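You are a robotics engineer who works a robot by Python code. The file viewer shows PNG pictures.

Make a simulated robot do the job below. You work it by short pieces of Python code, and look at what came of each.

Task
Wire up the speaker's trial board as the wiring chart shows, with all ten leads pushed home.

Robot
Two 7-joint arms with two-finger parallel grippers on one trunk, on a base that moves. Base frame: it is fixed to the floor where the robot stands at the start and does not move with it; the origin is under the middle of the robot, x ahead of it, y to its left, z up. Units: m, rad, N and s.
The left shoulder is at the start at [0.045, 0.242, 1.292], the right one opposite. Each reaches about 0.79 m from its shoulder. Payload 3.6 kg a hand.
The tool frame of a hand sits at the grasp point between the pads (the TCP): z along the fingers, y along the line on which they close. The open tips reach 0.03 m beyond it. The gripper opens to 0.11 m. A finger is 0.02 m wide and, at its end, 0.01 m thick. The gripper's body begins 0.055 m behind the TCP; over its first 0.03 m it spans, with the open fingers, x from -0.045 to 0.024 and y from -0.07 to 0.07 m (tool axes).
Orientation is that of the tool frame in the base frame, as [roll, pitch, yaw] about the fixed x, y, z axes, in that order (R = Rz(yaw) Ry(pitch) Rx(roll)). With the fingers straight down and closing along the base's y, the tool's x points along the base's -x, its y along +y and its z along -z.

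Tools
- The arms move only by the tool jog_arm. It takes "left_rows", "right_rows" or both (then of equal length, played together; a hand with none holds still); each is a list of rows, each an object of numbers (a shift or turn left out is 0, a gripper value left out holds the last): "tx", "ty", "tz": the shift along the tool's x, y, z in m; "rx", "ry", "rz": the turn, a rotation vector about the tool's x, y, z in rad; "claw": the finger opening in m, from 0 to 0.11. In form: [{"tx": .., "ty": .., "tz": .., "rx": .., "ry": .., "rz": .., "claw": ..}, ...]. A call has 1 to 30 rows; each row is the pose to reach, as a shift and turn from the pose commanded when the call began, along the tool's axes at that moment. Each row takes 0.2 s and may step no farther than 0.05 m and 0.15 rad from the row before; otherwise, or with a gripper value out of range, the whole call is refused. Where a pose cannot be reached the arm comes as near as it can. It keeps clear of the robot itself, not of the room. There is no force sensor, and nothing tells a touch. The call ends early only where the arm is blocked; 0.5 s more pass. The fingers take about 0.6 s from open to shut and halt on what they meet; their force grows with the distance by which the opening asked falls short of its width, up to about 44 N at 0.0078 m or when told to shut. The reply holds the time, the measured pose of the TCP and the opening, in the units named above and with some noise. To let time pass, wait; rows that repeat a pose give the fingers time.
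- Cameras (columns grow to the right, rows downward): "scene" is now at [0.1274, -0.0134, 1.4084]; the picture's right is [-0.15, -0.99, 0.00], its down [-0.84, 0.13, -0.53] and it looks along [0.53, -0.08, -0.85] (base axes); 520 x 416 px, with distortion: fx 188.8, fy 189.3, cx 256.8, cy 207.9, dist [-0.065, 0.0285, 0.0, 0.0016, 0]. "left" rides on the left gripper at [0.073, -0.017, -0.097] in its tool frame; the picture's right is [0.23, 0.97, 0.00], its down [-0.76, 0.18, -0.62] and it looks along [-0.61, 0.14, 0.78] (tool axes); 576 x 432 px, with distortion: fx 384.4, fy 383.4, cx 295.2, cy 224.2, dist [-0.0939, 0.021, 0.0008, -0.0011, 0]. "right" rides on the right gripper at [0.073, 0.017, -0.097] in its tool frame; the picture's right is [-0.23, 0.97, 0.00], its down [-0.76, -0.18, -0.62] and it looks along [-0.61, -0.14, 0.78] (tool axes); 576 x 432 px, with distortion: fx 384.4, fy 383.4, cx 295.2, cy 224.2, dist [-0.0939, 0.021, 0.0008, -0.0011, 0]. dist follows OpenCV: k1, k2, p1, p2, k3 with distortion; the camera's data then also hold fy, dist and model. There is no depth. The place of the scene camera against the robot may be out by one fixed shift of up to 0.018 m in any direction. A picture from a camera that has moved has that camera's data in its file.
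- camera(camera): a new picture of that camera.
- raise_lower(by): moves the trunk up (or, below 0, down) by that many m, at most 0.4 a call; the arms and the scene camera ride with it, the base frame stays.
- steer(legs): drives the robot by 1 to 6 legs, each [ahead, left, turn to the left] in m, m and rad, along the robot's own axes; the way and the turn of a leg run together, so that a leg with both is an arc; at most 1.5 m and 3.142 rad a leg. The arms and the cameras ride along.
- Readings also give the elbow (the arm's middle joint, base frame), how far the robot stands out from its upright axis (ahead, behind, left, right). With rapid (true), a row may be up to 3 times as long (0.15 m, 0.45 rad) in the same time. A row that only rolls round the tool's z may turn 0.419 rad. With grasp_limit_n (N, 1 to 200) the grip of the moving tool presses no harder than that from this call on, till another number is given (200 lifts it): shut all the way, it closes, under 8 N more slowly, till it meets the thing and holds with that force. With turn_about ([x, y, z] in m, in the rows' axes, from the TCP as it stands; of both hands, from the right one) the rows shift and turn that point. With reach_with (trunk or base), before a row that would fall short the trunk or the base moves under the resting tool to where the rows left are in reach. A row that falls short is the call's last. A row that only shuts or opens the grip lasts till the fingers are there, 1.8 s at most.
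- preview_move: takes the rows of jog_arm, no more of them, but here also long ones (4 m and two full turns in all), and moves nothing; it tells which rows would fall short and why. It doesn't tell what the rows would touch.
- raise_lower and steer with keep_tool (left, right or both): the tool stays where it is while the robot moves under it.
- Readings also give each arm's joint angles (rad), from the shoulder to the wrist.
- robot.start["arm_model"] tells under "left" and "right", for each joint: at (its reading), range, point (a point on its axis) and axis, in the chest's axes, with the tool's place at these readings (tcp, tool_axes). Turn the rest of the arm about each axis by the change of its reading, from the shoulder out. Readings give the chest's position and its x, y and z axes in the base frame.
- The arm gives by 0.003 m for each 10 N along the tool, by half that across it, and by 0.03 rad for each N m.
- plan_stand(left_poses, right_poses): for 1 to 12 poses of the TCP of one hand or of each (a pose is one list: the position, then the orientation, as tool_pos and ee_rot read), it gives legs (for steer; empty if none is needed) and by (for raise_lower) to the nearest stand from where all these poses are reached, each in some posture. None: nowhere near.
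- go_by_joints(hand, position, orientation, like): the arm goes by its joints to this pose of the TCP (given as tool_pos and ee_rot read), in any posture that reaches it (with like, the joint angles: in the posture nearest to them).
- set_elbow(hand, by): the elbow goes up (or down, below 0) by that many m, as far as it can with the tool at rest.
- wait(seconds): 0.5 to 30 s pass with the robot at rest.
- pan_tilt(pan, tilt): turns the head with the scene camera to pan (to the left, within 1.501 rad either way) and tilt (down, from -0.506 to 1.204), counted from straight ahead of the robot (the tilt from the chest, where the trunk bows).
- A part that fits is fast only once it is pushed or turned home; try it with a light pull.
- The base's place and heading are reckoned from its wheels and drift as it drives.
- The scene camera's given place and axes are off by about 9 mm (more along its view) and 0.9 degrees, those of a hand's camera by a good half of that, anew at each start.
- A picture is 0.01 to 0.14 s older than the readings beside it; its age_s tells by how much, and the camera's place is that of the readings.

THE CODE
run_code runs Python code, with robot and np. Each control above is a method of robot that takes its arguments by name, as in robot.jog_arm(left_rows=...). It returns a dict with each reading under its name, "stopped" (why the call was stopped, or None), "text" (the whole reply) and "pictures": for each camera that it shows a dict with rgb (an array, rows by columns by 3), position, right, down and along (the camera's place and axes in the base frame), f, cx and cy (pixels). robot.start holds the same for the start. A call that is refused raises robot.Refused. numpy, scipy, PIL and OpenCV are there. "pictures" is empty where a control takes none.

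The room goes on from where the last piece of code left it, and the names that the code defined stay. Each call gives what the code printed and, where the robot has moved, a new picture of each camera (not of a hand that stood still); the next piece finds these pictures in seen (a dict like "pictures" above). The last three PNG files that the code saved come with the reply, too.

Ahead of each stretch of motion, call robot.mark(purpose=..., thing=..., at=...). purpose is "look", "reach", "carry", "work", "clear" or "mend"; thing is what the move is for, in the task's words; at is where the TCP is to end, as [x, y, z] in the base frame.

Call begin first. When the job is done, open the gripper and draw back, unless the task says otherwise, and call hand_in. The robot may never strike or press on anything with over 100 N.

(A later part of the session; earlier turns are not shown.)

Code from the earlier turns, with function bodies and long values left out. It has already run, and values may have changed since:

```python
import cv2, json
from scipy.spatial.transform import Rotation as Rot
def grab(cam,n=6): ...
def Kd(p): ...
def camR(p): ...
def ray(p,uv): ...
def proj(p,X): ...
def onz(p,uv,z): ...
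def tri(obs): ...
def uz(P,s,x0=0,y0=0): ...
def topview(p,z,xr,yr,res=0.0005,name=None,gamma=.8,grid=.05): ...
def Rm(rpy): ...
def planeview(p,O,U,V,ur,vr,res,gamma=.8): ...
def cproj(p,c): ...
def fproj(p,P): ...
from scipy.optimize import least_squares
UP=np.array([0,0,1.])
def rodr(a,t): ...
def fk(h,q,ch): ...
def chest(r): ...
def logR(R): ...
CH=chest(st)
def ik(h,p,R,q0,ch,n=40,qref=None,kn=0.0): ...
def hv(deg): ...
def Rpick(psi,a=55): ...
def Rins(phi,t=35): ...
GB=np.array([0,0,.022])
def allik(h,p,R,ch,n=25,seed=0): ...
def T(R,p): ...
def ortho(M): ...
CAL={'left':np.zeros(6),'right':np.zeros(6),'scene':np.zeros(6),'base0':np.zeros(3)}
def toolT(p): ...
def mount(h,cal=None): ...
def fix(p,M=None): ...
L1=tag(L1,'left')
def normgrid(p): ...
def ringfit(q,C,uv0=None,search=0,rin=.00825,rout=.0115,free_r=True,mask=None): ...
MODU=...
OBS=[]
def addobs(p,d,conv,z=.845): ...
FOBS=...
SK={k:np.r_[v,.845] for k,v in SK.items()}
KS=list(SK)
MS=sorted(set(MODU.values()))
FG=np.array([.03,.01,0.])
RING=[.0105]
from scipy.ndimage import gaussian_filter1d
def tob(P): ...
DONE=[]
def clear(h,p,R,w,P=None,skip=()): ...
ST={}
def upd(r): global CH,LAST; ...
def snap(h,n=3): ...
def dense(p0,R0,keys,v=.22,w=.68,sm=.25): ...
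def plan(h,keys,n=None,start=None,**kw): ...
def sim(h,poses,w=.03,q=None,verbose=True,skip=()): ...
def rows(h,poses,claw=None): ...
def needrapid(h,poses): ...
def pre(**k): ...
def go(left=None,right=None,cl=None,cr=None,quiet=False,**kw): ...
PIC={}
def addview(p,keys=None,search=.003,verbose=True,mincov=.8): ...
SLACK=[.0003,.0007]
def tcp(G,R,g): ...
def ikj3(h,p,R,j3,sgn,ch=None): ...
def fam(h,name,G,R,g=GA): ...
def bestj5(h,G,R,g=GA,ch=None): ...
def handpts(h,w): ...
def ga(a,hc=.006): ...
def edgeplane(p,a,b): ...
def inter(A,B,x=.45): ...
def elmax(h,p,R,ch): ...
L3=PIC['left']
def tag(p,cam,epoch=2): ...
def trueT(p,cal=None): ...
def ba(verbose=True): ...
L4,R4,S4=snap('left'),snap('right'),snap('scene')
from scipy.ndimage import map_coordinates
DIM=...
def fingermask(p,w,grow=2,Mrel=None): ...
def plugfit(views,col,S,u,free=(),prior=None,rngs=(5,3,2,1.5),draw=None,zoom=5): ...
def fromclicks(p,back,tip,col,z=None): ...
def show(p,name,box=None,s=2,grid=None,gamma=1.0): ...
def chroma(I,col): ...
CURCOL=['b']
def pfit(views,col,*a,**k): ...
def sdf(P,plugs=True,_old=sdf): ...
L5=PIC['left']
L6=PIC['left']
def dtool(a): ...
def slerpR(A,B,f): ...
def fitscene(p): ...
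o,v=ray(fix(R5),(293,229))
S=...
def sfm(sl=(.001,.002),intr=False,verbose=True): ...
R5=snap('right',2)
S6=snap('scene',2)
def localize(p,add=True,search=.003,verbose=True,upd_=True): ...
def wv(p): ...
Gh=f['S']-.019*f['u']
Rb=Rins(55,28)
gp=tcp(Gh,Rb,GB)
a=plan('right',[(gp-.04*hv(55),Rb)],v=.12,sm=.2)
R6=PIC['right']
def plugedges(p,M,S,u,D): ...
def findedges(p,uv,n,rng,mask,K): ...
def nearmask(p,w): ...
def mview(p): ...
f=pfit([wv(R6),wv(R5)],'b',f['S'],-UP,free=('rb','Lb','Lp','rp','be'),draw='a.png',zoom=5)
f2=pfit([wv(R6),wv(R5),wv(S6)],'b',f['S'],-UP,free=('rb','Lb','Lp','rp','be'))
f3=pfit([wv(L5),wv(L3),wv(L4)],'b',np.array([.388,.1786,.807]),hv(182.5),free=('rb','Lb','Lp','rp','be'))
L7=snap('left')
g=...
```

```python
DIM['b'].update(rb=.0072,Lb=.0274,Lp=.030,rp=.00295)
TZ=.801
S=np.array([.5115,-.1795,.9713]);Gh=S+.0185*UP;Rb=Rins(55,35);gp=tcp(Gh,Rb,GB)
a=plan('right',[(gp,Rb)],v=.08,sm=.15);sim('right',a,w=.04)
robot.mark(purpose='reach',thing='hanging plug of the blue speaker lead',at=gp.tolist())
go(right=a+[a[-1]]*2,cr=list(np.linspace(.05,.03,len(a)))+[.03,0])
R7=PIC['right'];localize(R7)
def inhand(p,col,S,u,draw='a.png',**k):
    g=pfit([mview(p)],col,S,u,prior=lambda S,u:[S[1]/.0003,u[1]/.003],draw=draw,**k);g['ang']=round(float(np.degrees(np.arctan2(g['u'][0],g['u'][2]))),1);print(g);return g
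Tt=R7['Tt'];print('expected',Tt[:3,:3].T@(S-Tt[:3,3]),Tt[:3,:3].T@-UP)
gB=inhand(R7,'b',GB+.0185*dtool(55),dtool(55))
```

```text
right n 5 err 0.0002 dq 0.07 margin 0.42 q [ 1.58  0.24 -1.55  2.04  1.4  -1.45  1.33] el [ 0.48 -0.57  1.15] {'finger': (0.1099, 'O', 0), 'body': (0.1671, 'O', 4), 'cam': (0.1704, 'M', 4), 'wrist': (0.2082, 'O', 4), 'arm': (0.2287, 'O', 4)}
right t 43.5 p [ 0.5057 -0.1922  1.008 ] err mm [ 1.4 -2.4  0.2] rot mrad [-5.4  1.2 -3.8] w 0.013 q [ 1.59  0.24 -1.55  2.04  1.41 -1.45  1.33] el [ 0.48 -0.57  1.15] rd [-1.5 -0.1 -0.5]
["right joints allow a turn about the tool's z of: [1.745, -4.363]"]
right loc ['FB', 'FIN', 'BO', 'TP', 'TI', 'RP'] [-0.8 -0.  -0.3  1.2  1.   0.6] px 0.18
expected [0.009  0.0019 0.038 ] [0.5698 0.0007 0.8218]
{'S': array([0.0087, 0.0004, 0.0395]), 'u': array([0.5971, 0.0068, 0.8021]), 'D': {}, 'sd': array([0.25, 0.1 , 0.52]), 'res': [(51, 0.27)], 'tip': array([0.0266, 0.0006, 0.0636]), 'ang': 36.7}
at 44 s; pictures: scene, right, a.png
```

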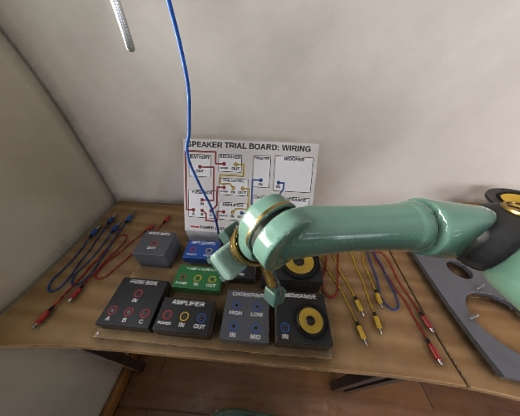

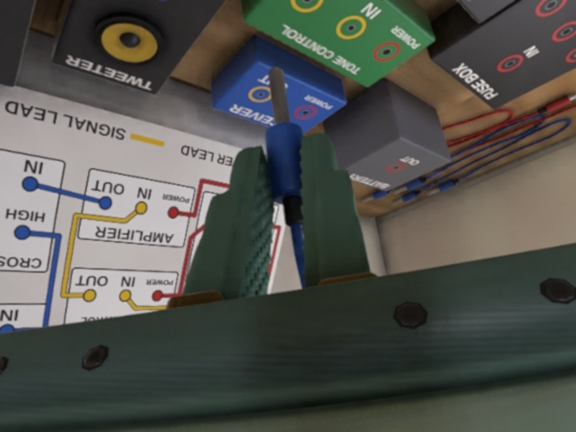

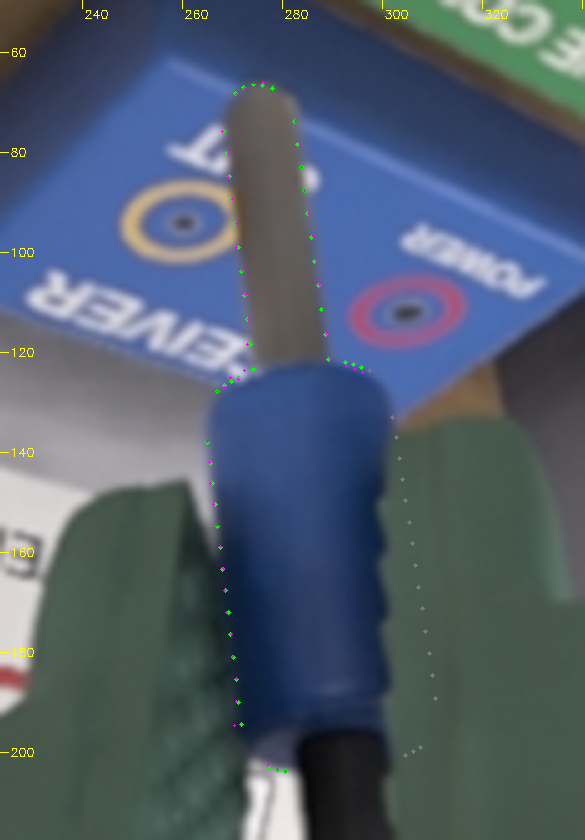

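```python
from scipy.spatial import cKDTree
HOLD={'right':dict(col='b',S=np.array([.0087,0,.0395]),u=np.array([.597,0,.802])),'left':dict(col='b',S=np.array([.0088,0,.0428]),u=dtool(49))}
def tiptool(h): H=HOLD[h];return H['S']+H['u']*DIM[H['col']]['Lp']
def tipose(h,X,phi):
    u=HOLD[h]['u'];R=Rins(phi,np.degrees(np.arctan2(u[0],u[2])));return (np.array(X)-R@tiptool(h),R)
def cloud(h,p,R,w,q=None):
    X=np.vstack(list(handpts(h,w).values()))@R.T+p;r=np.zeros(len(X))
    W=[p-R[:,2]*s for s in(.13,.16,.19)];rr=[.042,.05,.06]
    if q is not None:
        P=fk(h,q,CH)[2];W+=[P[3]+(P[5]-P[3])*s for s in np.linspace(0,1,6)];rr+=[.06]*6
    return np.vstack([X,W]),np.r_[r,rr]
def between(a,b,wa=.013,wb=.013):
    n=max(len(a),len(b));a=a+[a[-1]]*(n-len(a));b=b+[b[-1]]*(n-len(b));qa,qb=ST['left']['q'],ST['right']['q'];best=(9,0);dm=0
    for i in range(n):
        qa=ik('left',*a[i],qa,CH)[0];qb=ik('right',*b[i],qb,CH)[0]
        A,ra=cloud('left',*a[i],wa,qa);B,rb=cloud('right',*b[i],wb,qb);d=(np.linalg.norm(A[:,None]-B[None],axis=2)-ra[:,None]-rb[None]).min()
        best=min(best,(round(float(d),3),i));dm=max(dm,np.linalg.norm(a[i][0]+a[i][1]@GB-b[i][0]-b[i][1]@GB))
    print('hands min gap',best,'max grip distance %.3f'%dm)
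def sees(h,pose,X,w=.013):
    M=T(pose[1],pose[0])@mount(h);p=PIC[h];uv=cproj(p,(np.atleast_2d(X)-M[:3,3])@M[:3,:3]);m=fingermask(p,w,4)
    if HOLD.get(h):
        Mm=mount(h);e=plugedges(p,Mm,HOLD[h]['S'],HOLD[h]['u'],dict(DIM[HOLD[h]['col']],Lp0=.02))[0];m=m.astype(np.uint8);cv2.fillConvexPoly(m,cv2.convexHull(e.astype(np.int32)),1)
    return [(u.round().astype(int).tolist(),'out' if not(0<=u[0]<576 and 0<=u[1]<432) else 'hid' if m[int(u[1]),int(u[0])] else 'ok') for u in uv]
def both(kl,kr,**kw):
    n=max(len(plan('left',kl,**kw)),len(plan('right',kr,**kw)));return plan('left',kl,n=n,**kw),plan('right',kr,n=n,**kw)
off=np.array([.05,-.07,0])
eB=tipose('right',SK['WO']+[0,0,.012],55);eA=tipose('left',SK['CL']+[0,0,.035],-40)
print(sees('left',eA,SK['WO']+np.array([0,0,0,0,0,.012,0,0,.05,0,0,.08]).reshape(4,3)),sees('right',eB,[SK['WO'],SK['TW'],SK['CL']]))
mA=tipose('left',SK['CL']+off+[0,0,.15],-40);mB=tipose('right',SK['WO']+off+[0,0,.09],55)
a,b=both([(mA[0]+[-.02,.03,.12],mA[1]),mA+(.7,),eA+(.5,)],[(mB[0]+[-.01,.01,.02],mB[1],.6),mB+(.15,),eB+(.5,)])
sim('left',a,w=.013);sim('right',b,w=.013);between(a,b);pre(left=a,right=b)
print(np.c_[[x[0] for x in a],[x[0] for x in b]].round(3))
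```

```text
[([366, 152], 'hid'), ([364, 169], 'hid'), ([357, 223], 'hid'), ([350, 268], 'hid')] [([270, 45], 'ok'), ([363, 68], 'ok'), ([495, -153], 'out')]
left n 22 err 0.0001 dq 0.15 margin 0.03 q [ 1.49  0.59 -1.82  2.48  0.91 -1.54  1.81] el [0.44 0.11 1.12] {'finger': (0.0713, 'M', 21), 'body': (0.1216, 'A', 21), 'cam': (0.1163, 'A', 21), 'wrist': (0.1493, 'A', 21), 'arm': (0.1739, 'A', 21)}
right n 22 err 0.0001 dq 0.09 margin 0.43 q [ 1.38  0.59 -1.49  2.05  1.29 -1.23  0.91] el [ 0.43 -0.67  1.11] {'finger': (0.0514, 'O', 21), 'body': (0.1113, 'O', 21), 'cam': (0.1089, 'O', 21), 'wrist': (0.1418, 'O', 21), 'arm': (0.1698, 'O', 21)}
hands min gap (0.01, 8) max grip distance 0.399
preview: every row is in reach
[[ 0.45  -0.142  1.4    0.505 -0.193  1.008]
 [ 0.451 -0.147  1.394  0.508 -0.197  1.009]
 [ 0.454 -0.158  1.376  0.514 -0.207  1.012]
 [ 0.458 -0.177  1.347  0.523 -0.223  1.016]
 [ 0.464 -0.198  1.314  0.536 -0.244  1.022]
 [ 0.47  -0.222  1.278  0.548 -0.265  1.027]
 [ 0.476 -0.244  1.243  0.561 -0.287  1.033]
 [ 0.482 -0.265  1.208  0.573 -0.308  1.039]
 [ 0.487 -0.281  1.174  0.585 -0.328  1.044]
 [ 0.492 -0.292  1.145  0.595 -0.344  1.046]
 [ 0.497 -0.3    1.115  0.601 -0.353  1.045]
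 [ 0.5   -0.305  1.087  0.605 -0.358  1.041]
 [ 0.5   -0.305  1.064  0.606 -0.359  1.035]
 [ 0.496 -0.3    1.043  0.605 -0.357  1.027]
 [ 0.489 -0.29   1.024  0.6   -0.349  1.016]
 [ 0.482 -0.28   1.008  0.591 -0.337  1.002]
 [ 0.474 -0.269  0.99   0.582 -0.325  0.988]
 [ 0.468 -0.26   0.974  0.574 -0.312  0.974]
 [ 0.462 -0.251  0.96   0.567 -0.303  0.963]
 [ 0.458 -0.246  0.952  0.562 -0.297  0.957]
 [ 0.456 -0.244  0.948  0.561 -0.294  0.954]
 [ 0.456 -0.244  0.948  0.56  -0.294  0.953]]
at 44 s; pictures: scene
```

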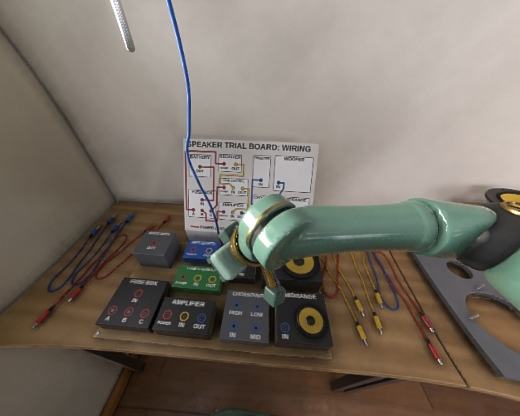

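```python
col4=lambda k:SK[k]+np.outer([0,.012,.05,.08],UP)
for ph in(-70,-60,-50,-20,-10,0):
    print(ph,sees('left',tipose('left',SK['CL']+[0,0,.035],ph),col4('WO')))
eA=tipose('left',SK['CL']+[0,0,.035],-62)
mA=tipose('left',SK['CL']+off*[1,.5,0]+[0,0,.15],-55)
a,b=both([(mA[0]+[-.02,.07,.10],mA[1]),mA+(.7,),eA+(.5,)],[(mB[0]+[-.01,.01,.02],mB[1],.7),mB+(.1,),eB+(.5,)])
sim('left',a,w=.013);sim('right',b,w=.013);between(a,b);pre(left=a,right=b)
```

```text
-70 [([444, 148], 'ok'), ([443, 166], 'ok'), ([438, 226], 'ok'), ([433, 277], 'hid')]
-60 [([418, 151], 'ok'), ([416, 169], 'ok'), ([410, 226], 'hid'), ([405, 275], 'hid')]
-50 [([392, 153], 'ok'), ([390, 170], 'ok'), ([383, 225], 'hid'), ([377, 272], 'hid')]
-20 [([316, 147], 'hid'), ([313, 163], 'hid'), ([305, 216], 'hid'), ([297, 260], 'hid')]
-10 [([292, 141], 'hid'), ([289, 157], 'hid'), ([279, 211], 'hid'), ([271, 256], 'hid')]
0 [([267, 134], 'ok'), ([264, 151], 'ok'), ([253, 205], 'ok'), ([245, 250], 'ok')]
left n 22 err 0.0001 dq 0.14 margin 0.11 q [ 1.23  0.77 -1.49  2.41  1.09 -1.22  0.95] el [0.39 0.16 1.08] {'finger': (0.0707, 'O', 21), 'body': (0.1231, 'A', 21), 'cam': (0.1047, 'A', 21), 'wrist': (0.1469, 'A', 21), 'arm': (0.1318, 'sill', 7)}
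right n 22 err 0.0002 dq 0.11 margin 0.43 q [ 1.38  0.59 -1.5   2.05  1.29 -1.23  0.91] el [ 0.43 -0.67  1.11] {'finger': (0.0514, 'O', 21), 'body': (0.1113, 'O', 21), 'cam': (0.1089, 'O', 21), 'wrist': (0.1418, 'O', 21), 'arm': (0.1698, 'O', 21)}
hands min gap (0.034, 20) max grip distance 0.399
preview: every row is in reach
at 44 s; pictures: scene
```

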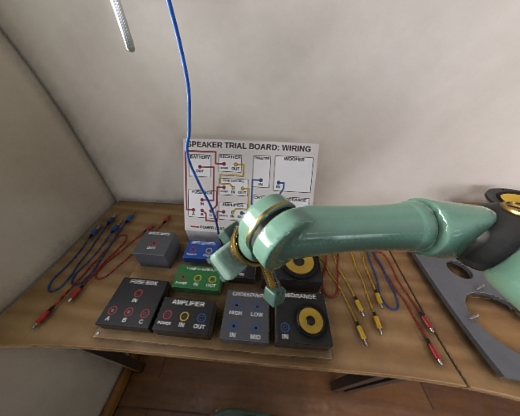

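```python
eA=tipose('left',SK['CL']+[0,.005,.035],-66)
a,b=both([(mA[0]+[-.02,.07,.10],mA[1]),mA+(.7,),eA+(.5,)],[(mB[0]+[-.01,.01,.02],mB[1],.7),mB+(.1,),eB+(.5,)])
between(a,b)
robot.mark(purpose='carry',thing='blue speaker lead to woofer IN and crossover LOW',at=eB[0].tolist())
go(left=a,right=b)
for h in PIC: localize(PIC[h])
```

```text
hands min gap (0.036, 20) max grip distance 0.399
left t 49.1 p [ 0.4632 -0.2347  0.9474] err mm [-0.7 -1.8 -0.3] rot mrad [-6.1 -1.1 -4.4] w 0.0133 q [ 1.23  0.81 -1.47  2.4   1.17 -1.15  0.8 ] el [0.38 0.17 1.08] rd [-0.7 -0.6  1.5]
right t 49.1 p [ 0.5614 -0.2918  0.9543] err mm [1.1 2.1 0.8] rot mrad [-1.5  0.8  4.8] w 0.013 q [ 1.37  0.58 -1.47  2.05  1.3  -1.25  0.91] el [ 0.43 -0.67  1.1 ] rd [-0.6  0.6 -0.2]
["left joints allow a turn about the tool's z of: [5.061, -2.269]", "right joints allow a turn about the tool's z of: [2.094, -5.061]"]
left loc ['WO', 'MI'] [ 0.4 -0.8  1.7 -0.5  0.   0.1] px 0.01
right loc ['TP', 'TI', 'TO', 'RP', 'RO', 'TW', 'WO'] [-0.8  0.  -0.1  0.9 -0.5  0.2] px 0.11
at 49 s; pictures: scene, right, left
```

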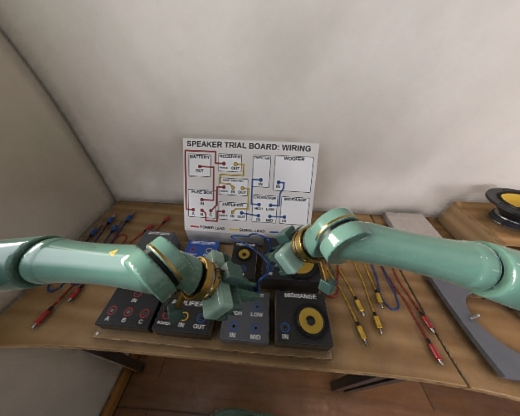

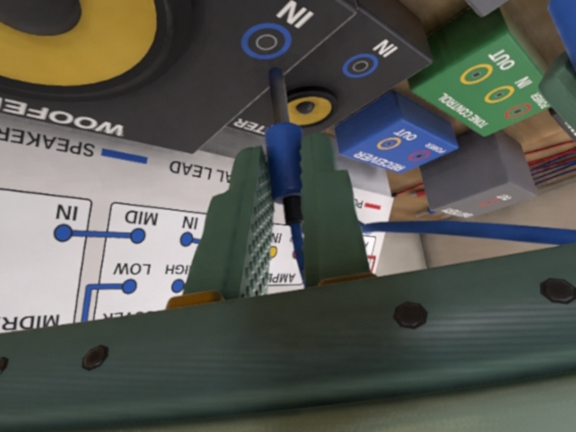

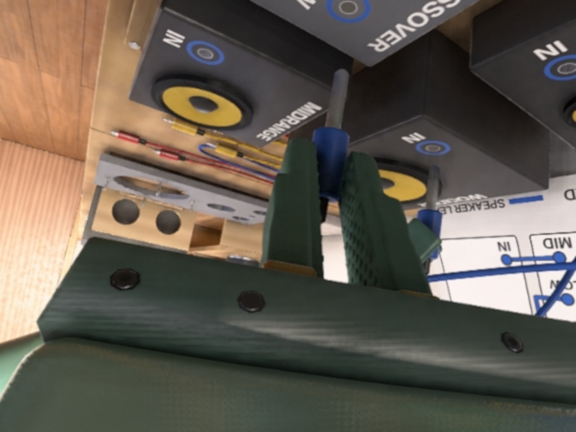

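```python
def wview(p,own):
    return (p,p['M'],nearmask(p,p['w']) if own else fingermask(p,p['w']))
def othermask(p,q,w):
    "pixels in p covered by the near finger of the hand of picture q"
    Tt=q['Tt'];M=p['M'];s=np.sign((M[:3,3]-Tt[:3,3])@Tt[:3,1]);m=np.zeros(p['rgb'].shape[:2],np.uint8)
    X=np.array([(x,s*(w/2+y),z) for x in(-.01,.01) for y in(0,.011) for z in np.linspace(-.05,.030,5)])@Tt[:3,:3].T+Tt[:3,3]
    cv2.fillConvexPoly(m,cv2.convexHull(np.round(cproj(p,(X-M[:3,3])@M[:3,:3])).astype(np.int32)),1)
    return cv2.dilate(m,np.ones((7,7),np.uint8))>0
OTH={'left':'right','right':'left'}
def measure(h,k,other=True,draw='a.png',zoom=6,rngs=(5,3,2,1.5),wr=1):
    p=PIC[h];q=PIC[OTH[h]];H=HOLD[h];Tt=p['Tt'];R,t=Tt[:3,:3],Tt[:3,3]
    V=[wview(p,True)]
    if other: V.append((q,q['M'],fingermask(q,q['w'])|othermask(q,p,p['w'])))
    S0,u0=R@H['S']+t,R@H['u']
    def pr(S,u): return np.r_[(S-t)@R[:,1]/.0006,u@R[:,1]/.008,(S-S0)/.002,(u-u0)/.05]
    g=pfit(V,H['col'],S0,u0,prior=pr,draw=draw,zoom=zoom,rngs=rngs)
    g['St']=R.T@(g['S']-t);g['ut']=R.T@g['u'];g['off']=g['tip']-SK[k]
    print(h,k,'tip off mm',(g['off']*1e3).round(2),'tilt deg',np.degrees(g['u'][:2]).round(1),'in hand',(g['St']*1e3).round(1),np.degrees(np.arctan2(g['ut'][0],g['ut'][2])).round(1),np.degrees(g['ut'][1]).round(1),'res',g['res'],'sd',g['sd'])
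    return g
ba();[localize(PIC[h]) for h in PIC]
g=measure('right','WO')
S8=snap('scene');show(S8,'s.png',(150,190,370,350),6,10,.7);
```

```text
px rms [('s', 18, 0.15), ('s', 20, 0.14), ('l', 6, 0.84), ('r', 1, 0.69), ('l', 4, 1.37), ('l', 7, 1.11), ('l', 2, 0.55), ('r', 14, 0.22), ('l', 1, 4.66), ('r', 14, 0.38), ('r', 11, 0.9), ('r', 6, 0.56), ('l', 2, 2.13), ('r', 7, 0.28)]
finger [ 0.1  0.1 -0.  -0.5  0.2 -0.8 -0.4 -0.1 -0.2  0.3 -0.   0.4 -0.4  0.2  0.4  0. ]
left [  1.1 -12.8  -9.7   8.3  -4.1 -13.8] [0.4 0.3 0.6 0.9 1.5 1.2]
right [-3.4  2.2 -1.9 -2.2  4.7 -0.9] [0.4 0.3 0.6 1.1 1.  1.2]
base1 [0.6 0.5 1.1] [0.5 0.8 1.1]
FG [29.1493  9.709   0.5664] ring 10.578727918826367 z {'A': 854.6, 'B': 882.7, 'C': 844.5, 'F': 846.6, 'M': 858.5, 'O': 874.5, 'R': 842.5, 'T': 844.5, 'W': 848.5} sd [0.5 0.6 0.5 0.5 0.6 0.5 0.6 0.5 0.5]
left loc ['WO', 'MI'] [ 0.6 -0.5  1.5 -0.3 -0.3  0. ] px 0.01
right loc ['TP', 'TI', 'TO', 'RP', 'RO', 'TW', 'WO'] [-0.3 -0.1 -0.2  0.6 -0.6 -0. ] px 0.11
right WO tip off mm [-0.21  2.69 12.72] tilt deg [-0.4  0.6] in hand [ 8.5  0.3 39.7] 36.4 0.7 res [(49, 0.36), (39, 0.47)] sd [0.06 0.06 0.06]
at 49 s; pictures: a.png, s.png
```

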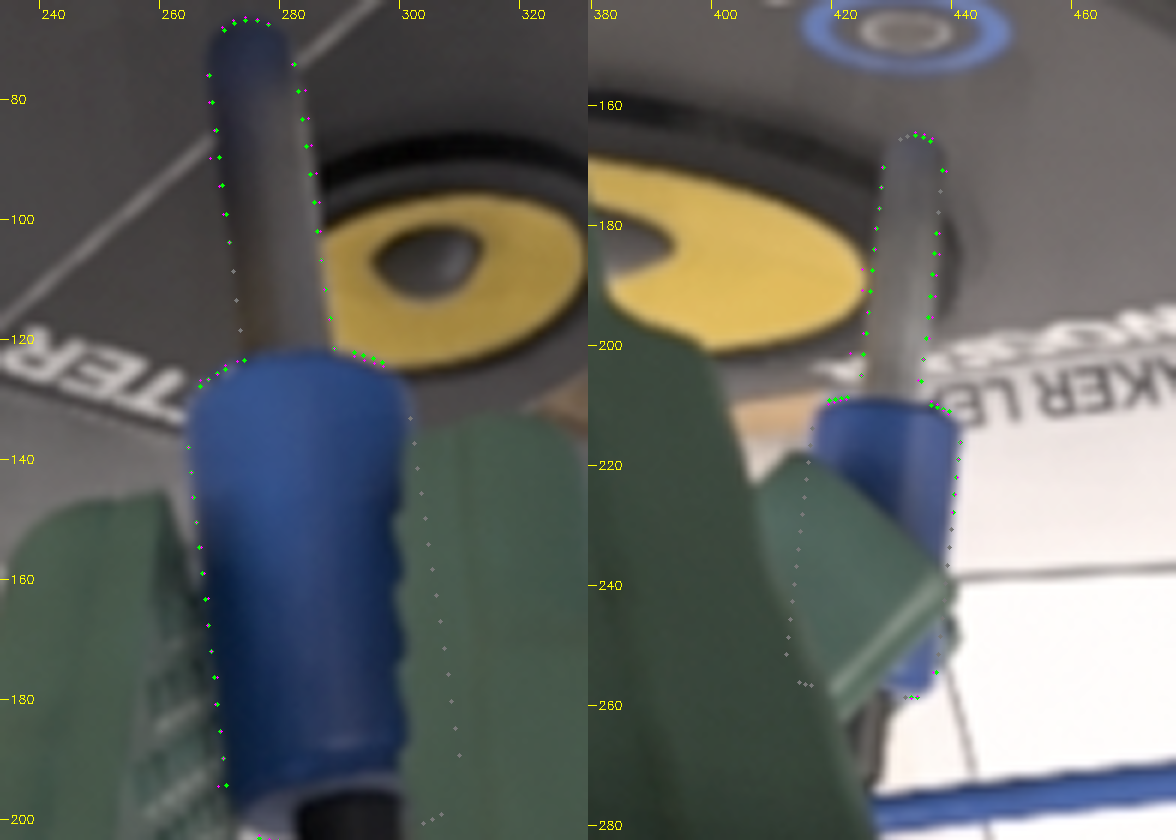

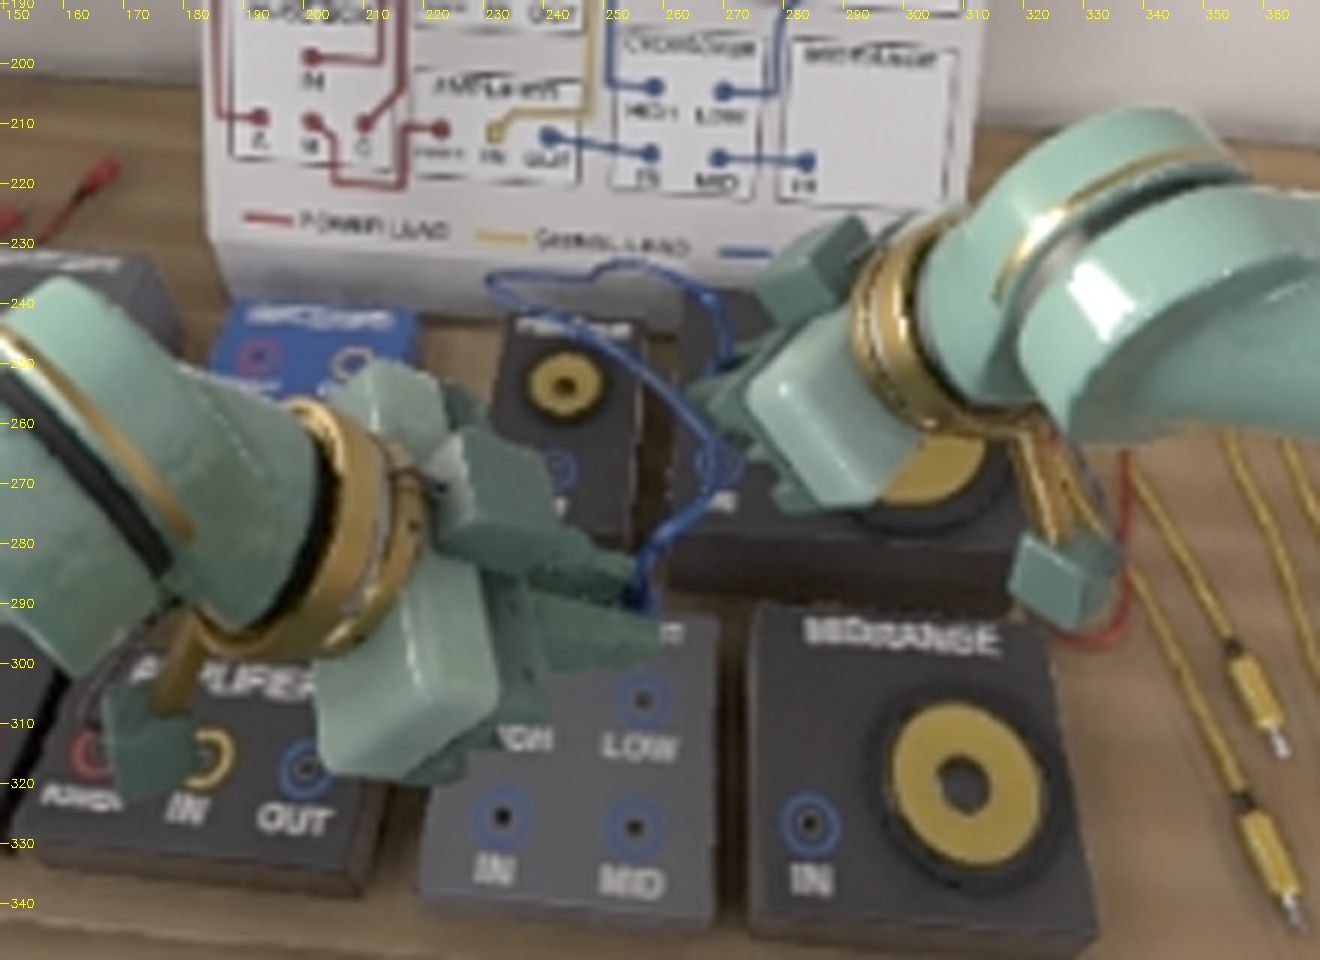

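```python
def nudge(h,deltas,rot=None,about=None,claw=None,**kw):
    "deltas: list of world shifts from the pose commanded now"
    p0,R0=ST[h]['p'],ST[h]['R'];ps=[];n=len(deltas)
    for i,d in enumerate(deltas):
        Rr=Rot.from_rotvec(np.array(rot)*min(1,(i+1)/min(n,2))).as_matrix() if rot is not None else np.eye(3);c=p0 if about is None else about
        ps.append((c+Rr@(p0-c)+np.array(d),Rr@R0))
    r=go(**{h:ps,'cl' if h=='left' else 'cr':claw},quiet=True,**kw);localize(PIC[h],verbose=False)
    print(h,'t',r['t'],'moved',((ST[h]['p']-p0)*1e3).round(2),'asked',((ps[-1][0]-p0)*1e3).round(2),'rot',(logR(ST[h]['R']@R0.T)*1e3).round(1),'w',ST[h]['w'])
def resnap(h): PIC[h]=snap(h,2);localize(PIC[h],add=False,verbose=False)
HOLD['right'].update(S=g['St'],u=g['ut'])
robot.mark(purpose='work',thing='blue plug into woofer IN',at=(ST['right']['p']-g['off']-[0,0,.03]).tolist())
d=-g['off']+[0,0,.002]
nudge('right',[d*[.8,.8,.3],d*[1,1,.75],d])
resnap('left');g=measure('right','WO')
```

```text
["right joints allow a turn about the tool's z of: [2.269, -5.061]"]
right t 50.0 moved [  0.75  -3.1  -10.86] asked [  0.21  -2.69 -10.72] rot [-0.2  0.1 -0.5] w 0.013
right WO tip off mm [ 0.57 -0.51  1.91] tilt deg [-0.4  0.5] in hand [ 8.5  0.3 39.6] 36.5 0.6 res [(52, 0.4), (40, 0.32)] sd [0.06 0.06 0.06]
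at 50 s; pictures: scene, right, a.png
```

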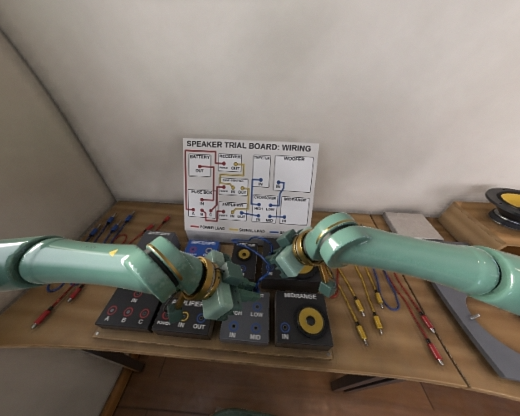

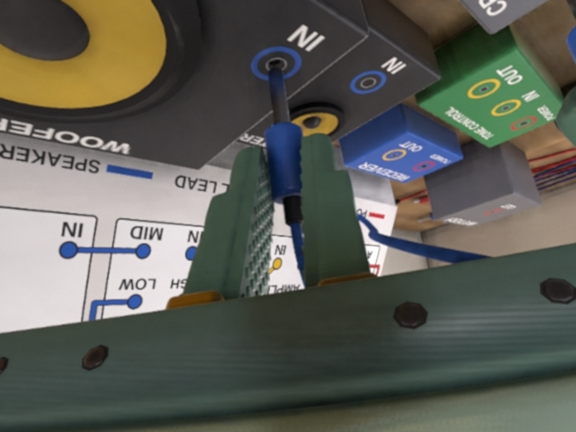

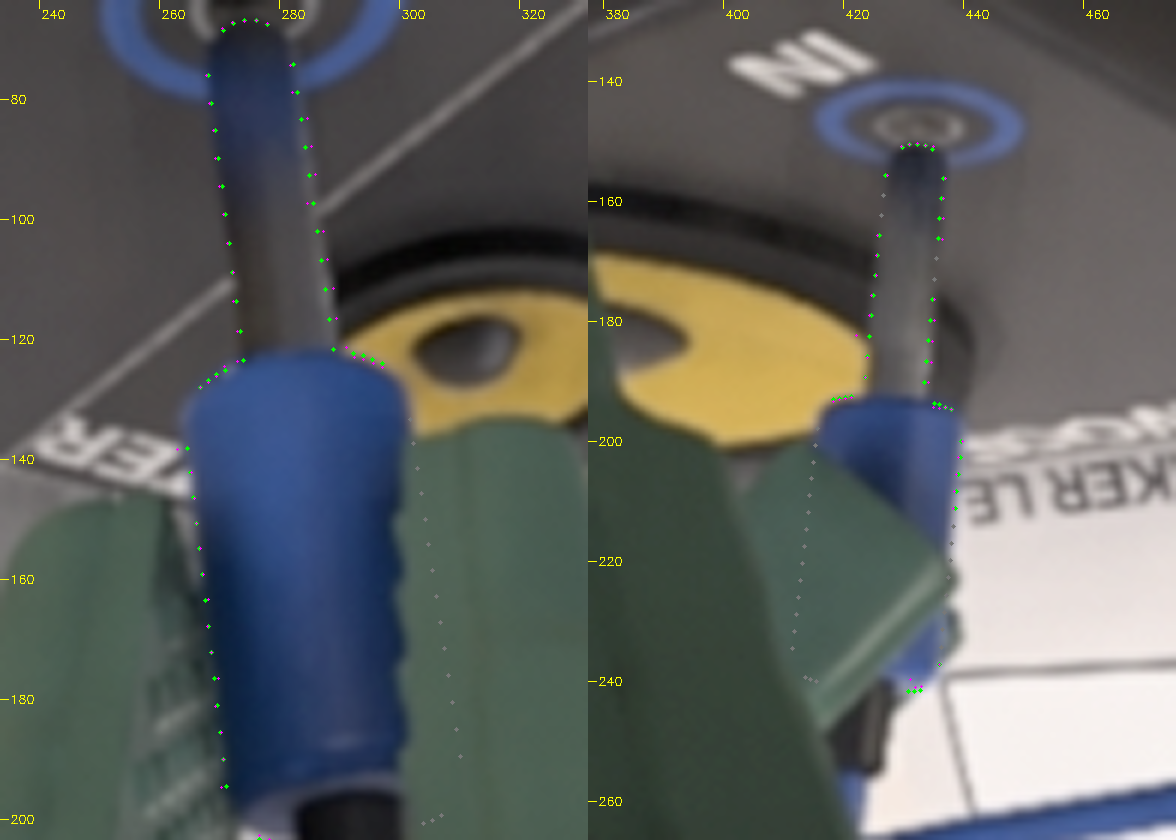

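```python
c=-g['off']*[1,1,0]
nudge('right',[c+[0,0,-z] for z in(.001,.004,.0075,.011)])
resnap('left');g=measure('right','WO',rngs=(3,2,1.5))
```

```text
["right joints allow a turn about the tool's z of: [2.269, -5.061]"]
right t 51.2 moved [ -0.51   0.47 -10.78] asked [ -0.57   0.51 -11.  ] rot [-0.2  1.4  0.7] w 0.013
right WO tip off mm [ 0.5   0.36 -8.53] tilt deg [0.9 1.5] in hand [ 8.4  0.3 39.2] 34.8 0.1 res [(47, 0.27), (26, 0.32)] sd [0.07 0.07 0.06]
at 51 s; pictures: scene, right, a.png
```

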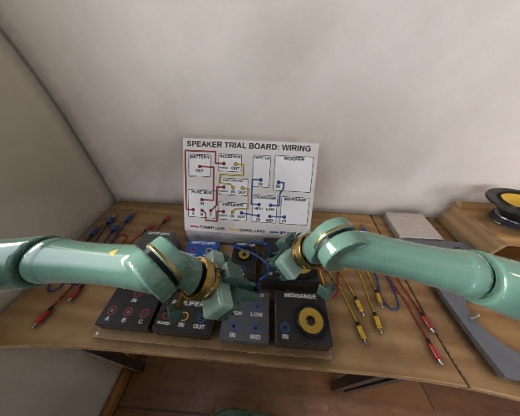

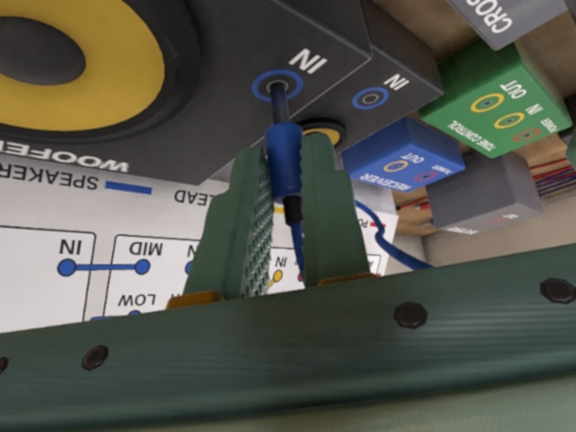

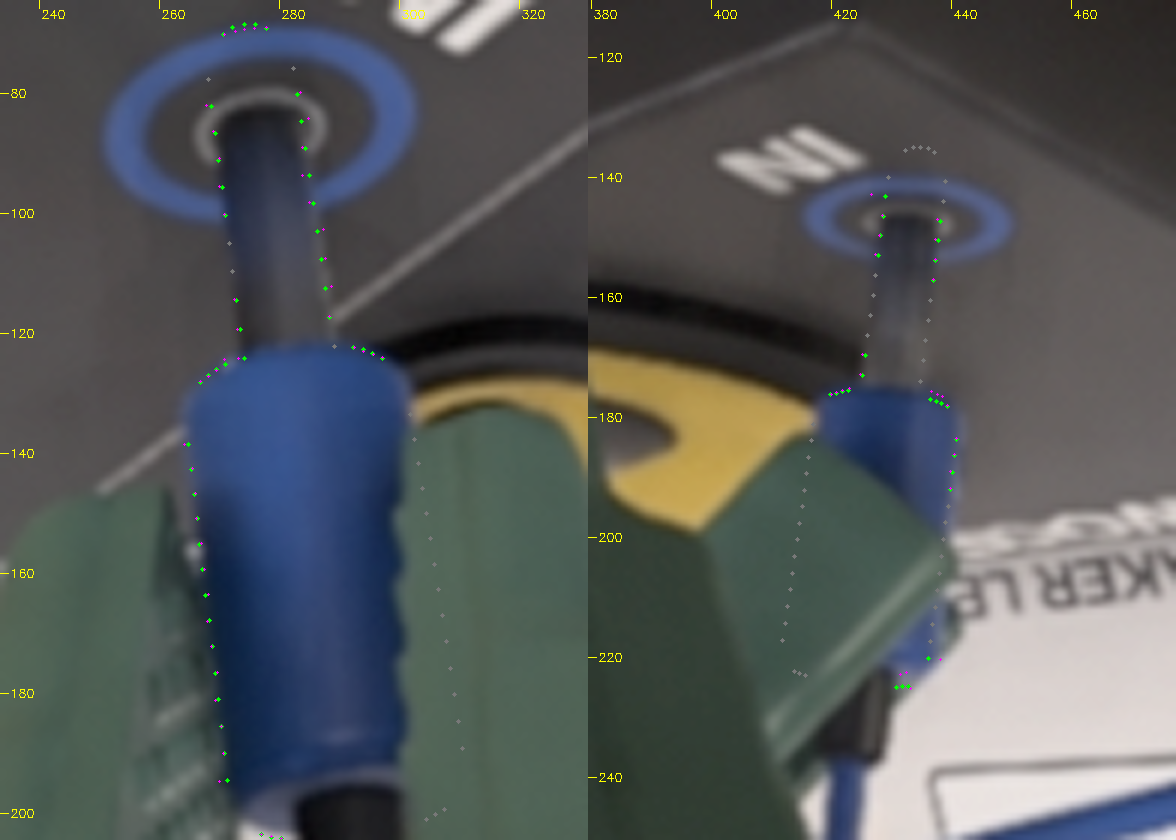

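```python
_fe=findedges;NOPIN=[False]
def findedges(p,uv,n,rng,mask,K):
    e,w=_fe(p,uv,n,rng,mask,K)
    if NOPIN[0]: w=w*((K==0)|(K==2))
    return e,w
def seat(h,k,other=True,draw='a.png'):
    NOPIN[0]=True
    try:
        p=PIC[h];q=PIC[OTH[h]];H=HOLD[h];R,t=p['Tt'][:3,:3],p['Tt'][:3,3];V=[wview(p,True)]
        if other: V.append((q,q['M'],fingermask(q,q['w'])|othermask(q,p,p['w'])))
        S0=R@H['S']+t
        g=pfit(V,H['col'],np.r_[SK[k][:2],S0[2]],-UP,prior=lambda S,u:np.r_[(S-SK[k])[:2]/.0003,u[:2]/.01],draw=draw,zoom=6,rngs=(4,2,1.5))
    finally: NOPIN[0]=False
    print(h,k,'gap mm',((g['S']-SK[k])*1e3).round(2),'by hand',((S0-SK[k])*1e3).round(2),g['res']);return g
nudge('right',[[0,0,-z] for z in(.005,.011,.017,.021,.0235,.0243)])
resnap('left');g=seat('right','WO')
```

```text
["right joints allow a turn about the tool's z of: [2.269, -5.061]"]
right t 52.8 moved [ -0.41  -0.15 -20.48] asked [  0.    0.  -24.3] rot [ 7.8 -8.9  2.5] w 0.013
right WO gap mm [-0.06 -0.38  1.08] by hand [ 0.09 -0.08  0.78] [(25, 0.24), (12, 0.39)]
at 53 s; pictures: scene, right, a.png
```

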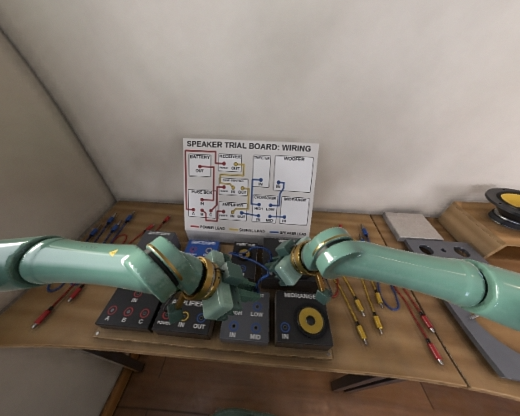

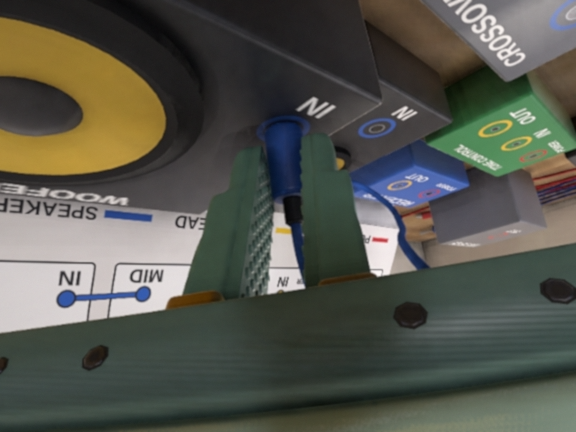

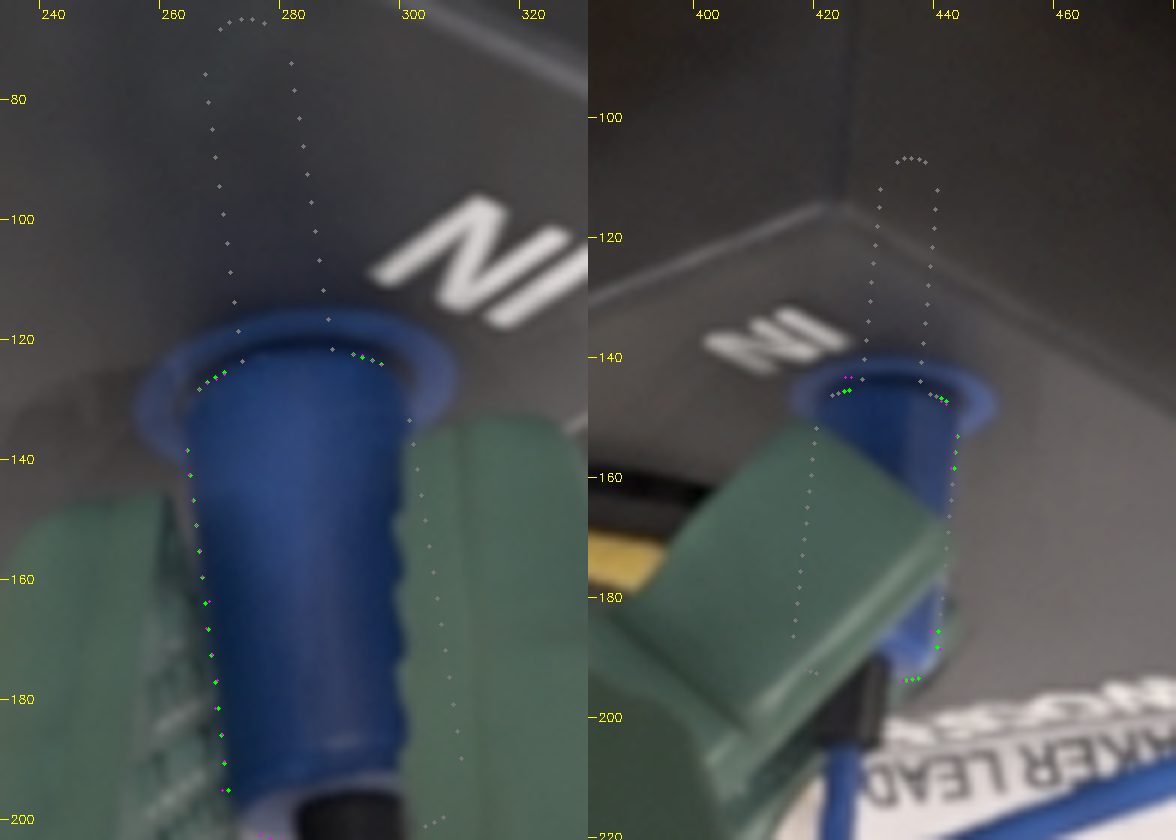

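```python
nudge('right',[[0,0,-.002],[0,0,-.0035]])
resnap('left');g=seat('right','WO')
```

```text
["right joints allow a turn about the tool's z of: [2.618, -5.061]"]
right t 53.5 moved [-0.34 -0.18 -0.84] asked [ 0.   0.  -3.5] rot [ 1.4 -3.6  0.2] w 0.013
right WO gap mm [-0.12 -0.45 -0.32] by hand [-0.12 -0.21 -0.01] [(21, 0.23), (16, 0.78)]
at 54 s; pictures: scene, a.png
```

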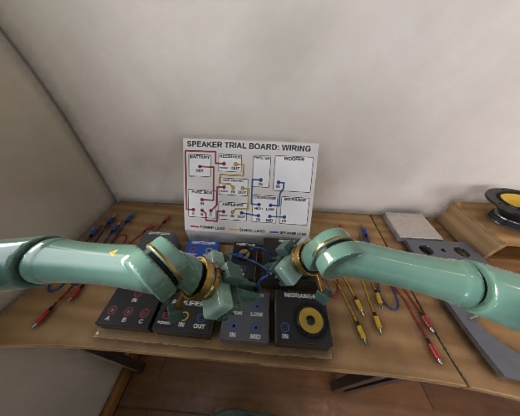

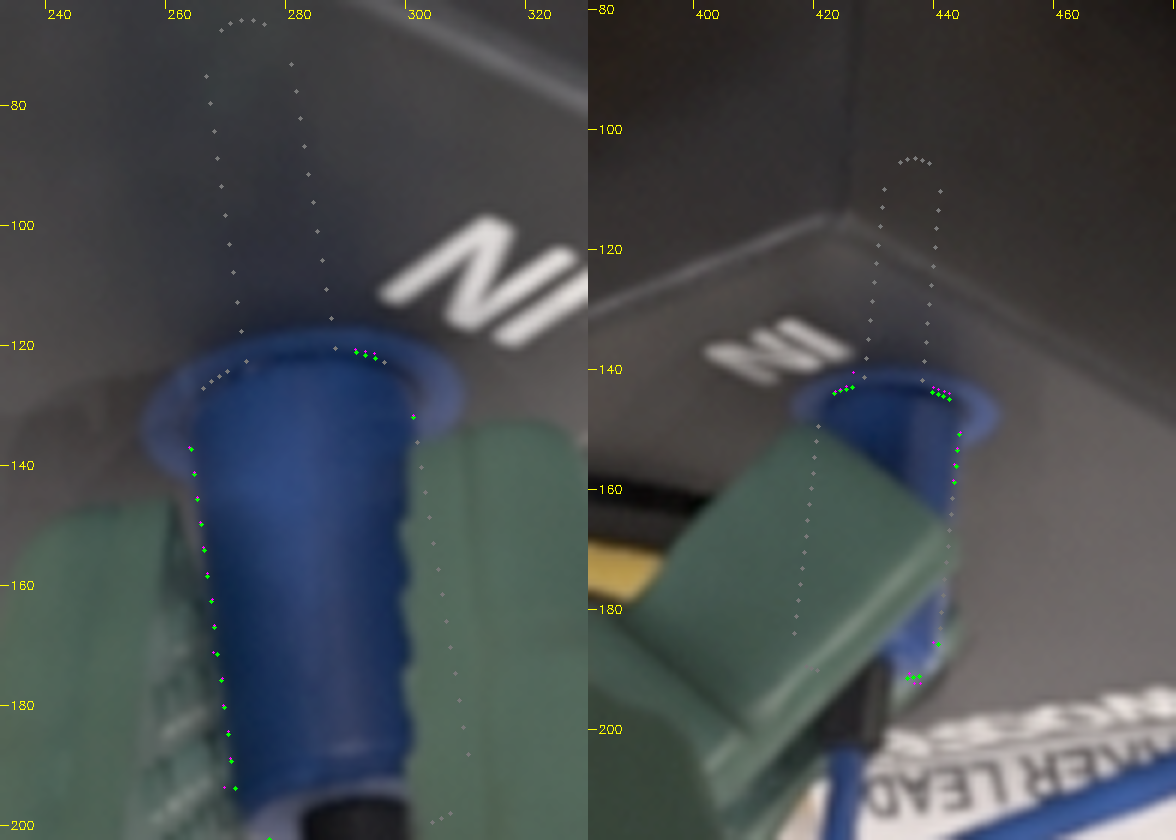

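```python
nudge('right',[[0,0,.004],[0,0,.0078]])
resnap('left');g=seat('right','WO')
```

```text
["right joints allow a turn about the tool's z of: [2.269, -5.061]"]
right t 54.1 moved [ 0.35  0.43 -0.04] asked [0.  0.  7.8] rot [-3.6  6.1 -1.2] w 0.013
right WO gap mm [ 0.29  0.07 -0.36] by hand [ 0.03  0.07 -0.16] [(22, 0.16), (16, 0.49)]
at 54 s; pictures: scene, a.png
```

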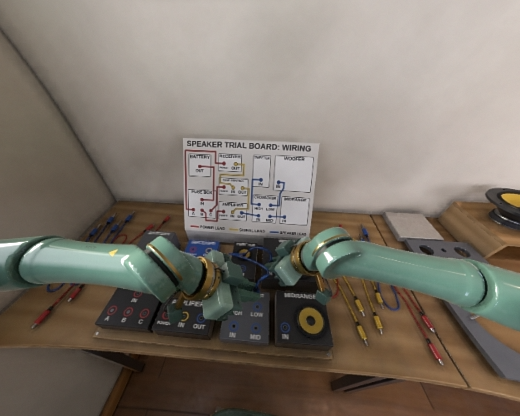

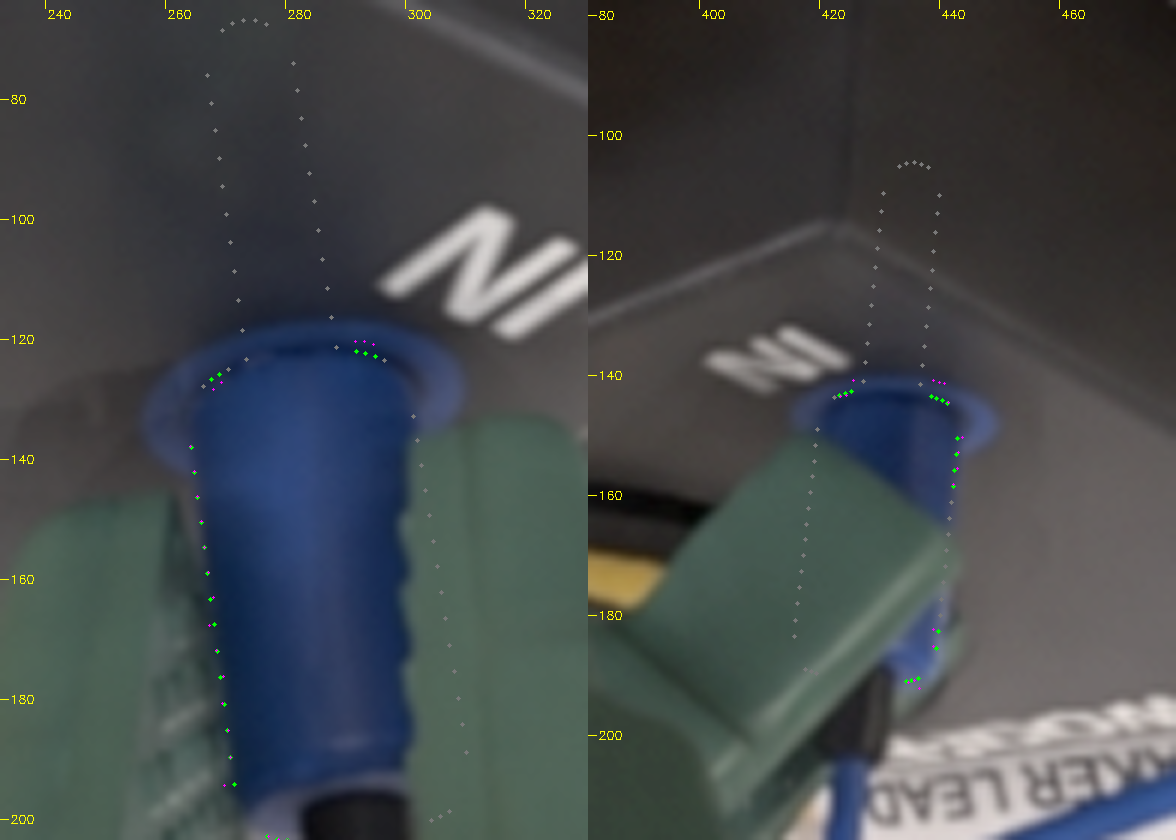

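```python
DONE.append('WO');HOLD['right']=None
resnap('left');gA=inhand(PIC['left'],'b',HOLD['left']['S'],HOLD['left']['u'],draw=None);HOLD['left'].update(S=gA['S']*[1,0,1],u=gA['u']*[1,0,1])
def gpose(G,phi,t=35): R=Rins(phi,t);return (tcp(G,R,GB),R)
lookB=gpose([.485,-.385,.945],82)
print(sees('right',lookB,col4('CL'),.03))
p0,R0=ST['right']['p'],ST['right']['R']
b=[(p0,R0)]*1+plan('right',[(p0-.035*hv(55)+.022*UP,R0,.6),lookB],v=.15,sm=.18)
eA=tipose('left',SK['CL']+[0,0,.008],-42)
a=[(ST['left']['p'],ST['left']['R'])]*2+plan('left',[eA],n=len(b)-2,v=.1,sm=.2)
sim('left',a,w=.013);sim('right',b,w=.03);between(a,b,.013,.03)
robot.mark(purpose='carry',thing='blue plug to crossover LOW; right hand lets go of woofer IN',at=eA[0].tolist())
go(left=a,right=b,cr=.03)
for h in PIC: localize(PIC[h])
g=measure('left','CL')
```

```text
{'S': array([0.0095, 0.0001, 0.0404]), 'u': array([0.6932, 0.0038, 0.7207]), 'D': {}, 'sd': array([0.18, 0.11, 0.42]), 'res': [(52, 0.43)], 'tip': array([0.0303, 0.0002, 0.062 ]), 'ang': 43.9}
[([343, 110], 'ok'), ([346, 124], 'hid'), ([355, 171], 'hid'), ([363, 211], 'hid')]
left n 11 err 0.0000 dq 0.15 margin 0.07 q [ 1.    0.66 -1.47  2.44  0.77 -1.56  1.44] el [0.37 0.13 1.02] {'finger': (0.0467, 'C', 10), 'body': (0.0894, 'A', 10), 'cam': (0.0827, 'A', 9), 'wrist': (0.1143, 'A', 10), 'arm': (0.1085, 'F', 10)}
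right n 11 err 0.0000 dq 0.21 margin 0.24 q [ 1.4   1.01 -1.48  2.27  1.75 -1.1   0.08] el [ 0.35 -0.77  1.13] {'finger': (0.0078, 'plugWO', 0), 'body': (0.0594, 'plugWO', 0), 'cam': (0.0688, 'M', 0), 'wrist': (0.0917, 'plugWO', 0), 'arm': (0.1256, 'plugWO', 0)}
hands min gap (0.033, 0) max grip distance 0.139
left t 56.9 p [ 0.4558 -0.2444  0.9174] err mm [-1.6 -1.1 -0.8] rot mrad [4.3 2.1 5.3] w 0.0133 q [ 0.99  0.65 -1.47  2.44  0.78 -1.58  1.45] el [0.37 0.13 1.01] rd [ 1.  -1.6  0.3]
right t 56.9 p [ 0.4841 -0.3987  0.9656] err mm [ 0.9 -1.2  2.6] rot mrad [ 2.4 -0.1 -6.7] w 0.0302 q [ 1.38  1.02 -1.46  2.28  1.74 -1.11  0.1 ] el [ 0.35 -0.77  1.13] rd [-2.9  0.8 -2.6]
["left joints allow a turn about the tool's z of: [5.585, -2.618]", "right joints allow a turn about the tool's z of: [2.967, -3.142]"]
left loc ['CH', 'CL', 'TW', 'MI'] [ 2.2 -1.1  0.4  0.6  1.3  0.1] px 0.05
right loc ['AO', 'TO', 'RP', 'MI'] [-0.7 -0.3 -0.2 -2.2 -0.5  2.6] px 0.13
left CL tip off mm [ 1.05 -1.79  7.3 ] tilt deg [0.5 0.5] in hand [ 9.5  0.  40.6] 43.5 0.6 res [(45, 0.46), (5, 0.33)] sd [0.24 0.13 0.12]
at 57 s; pictures: scene, right, left, a.png
```

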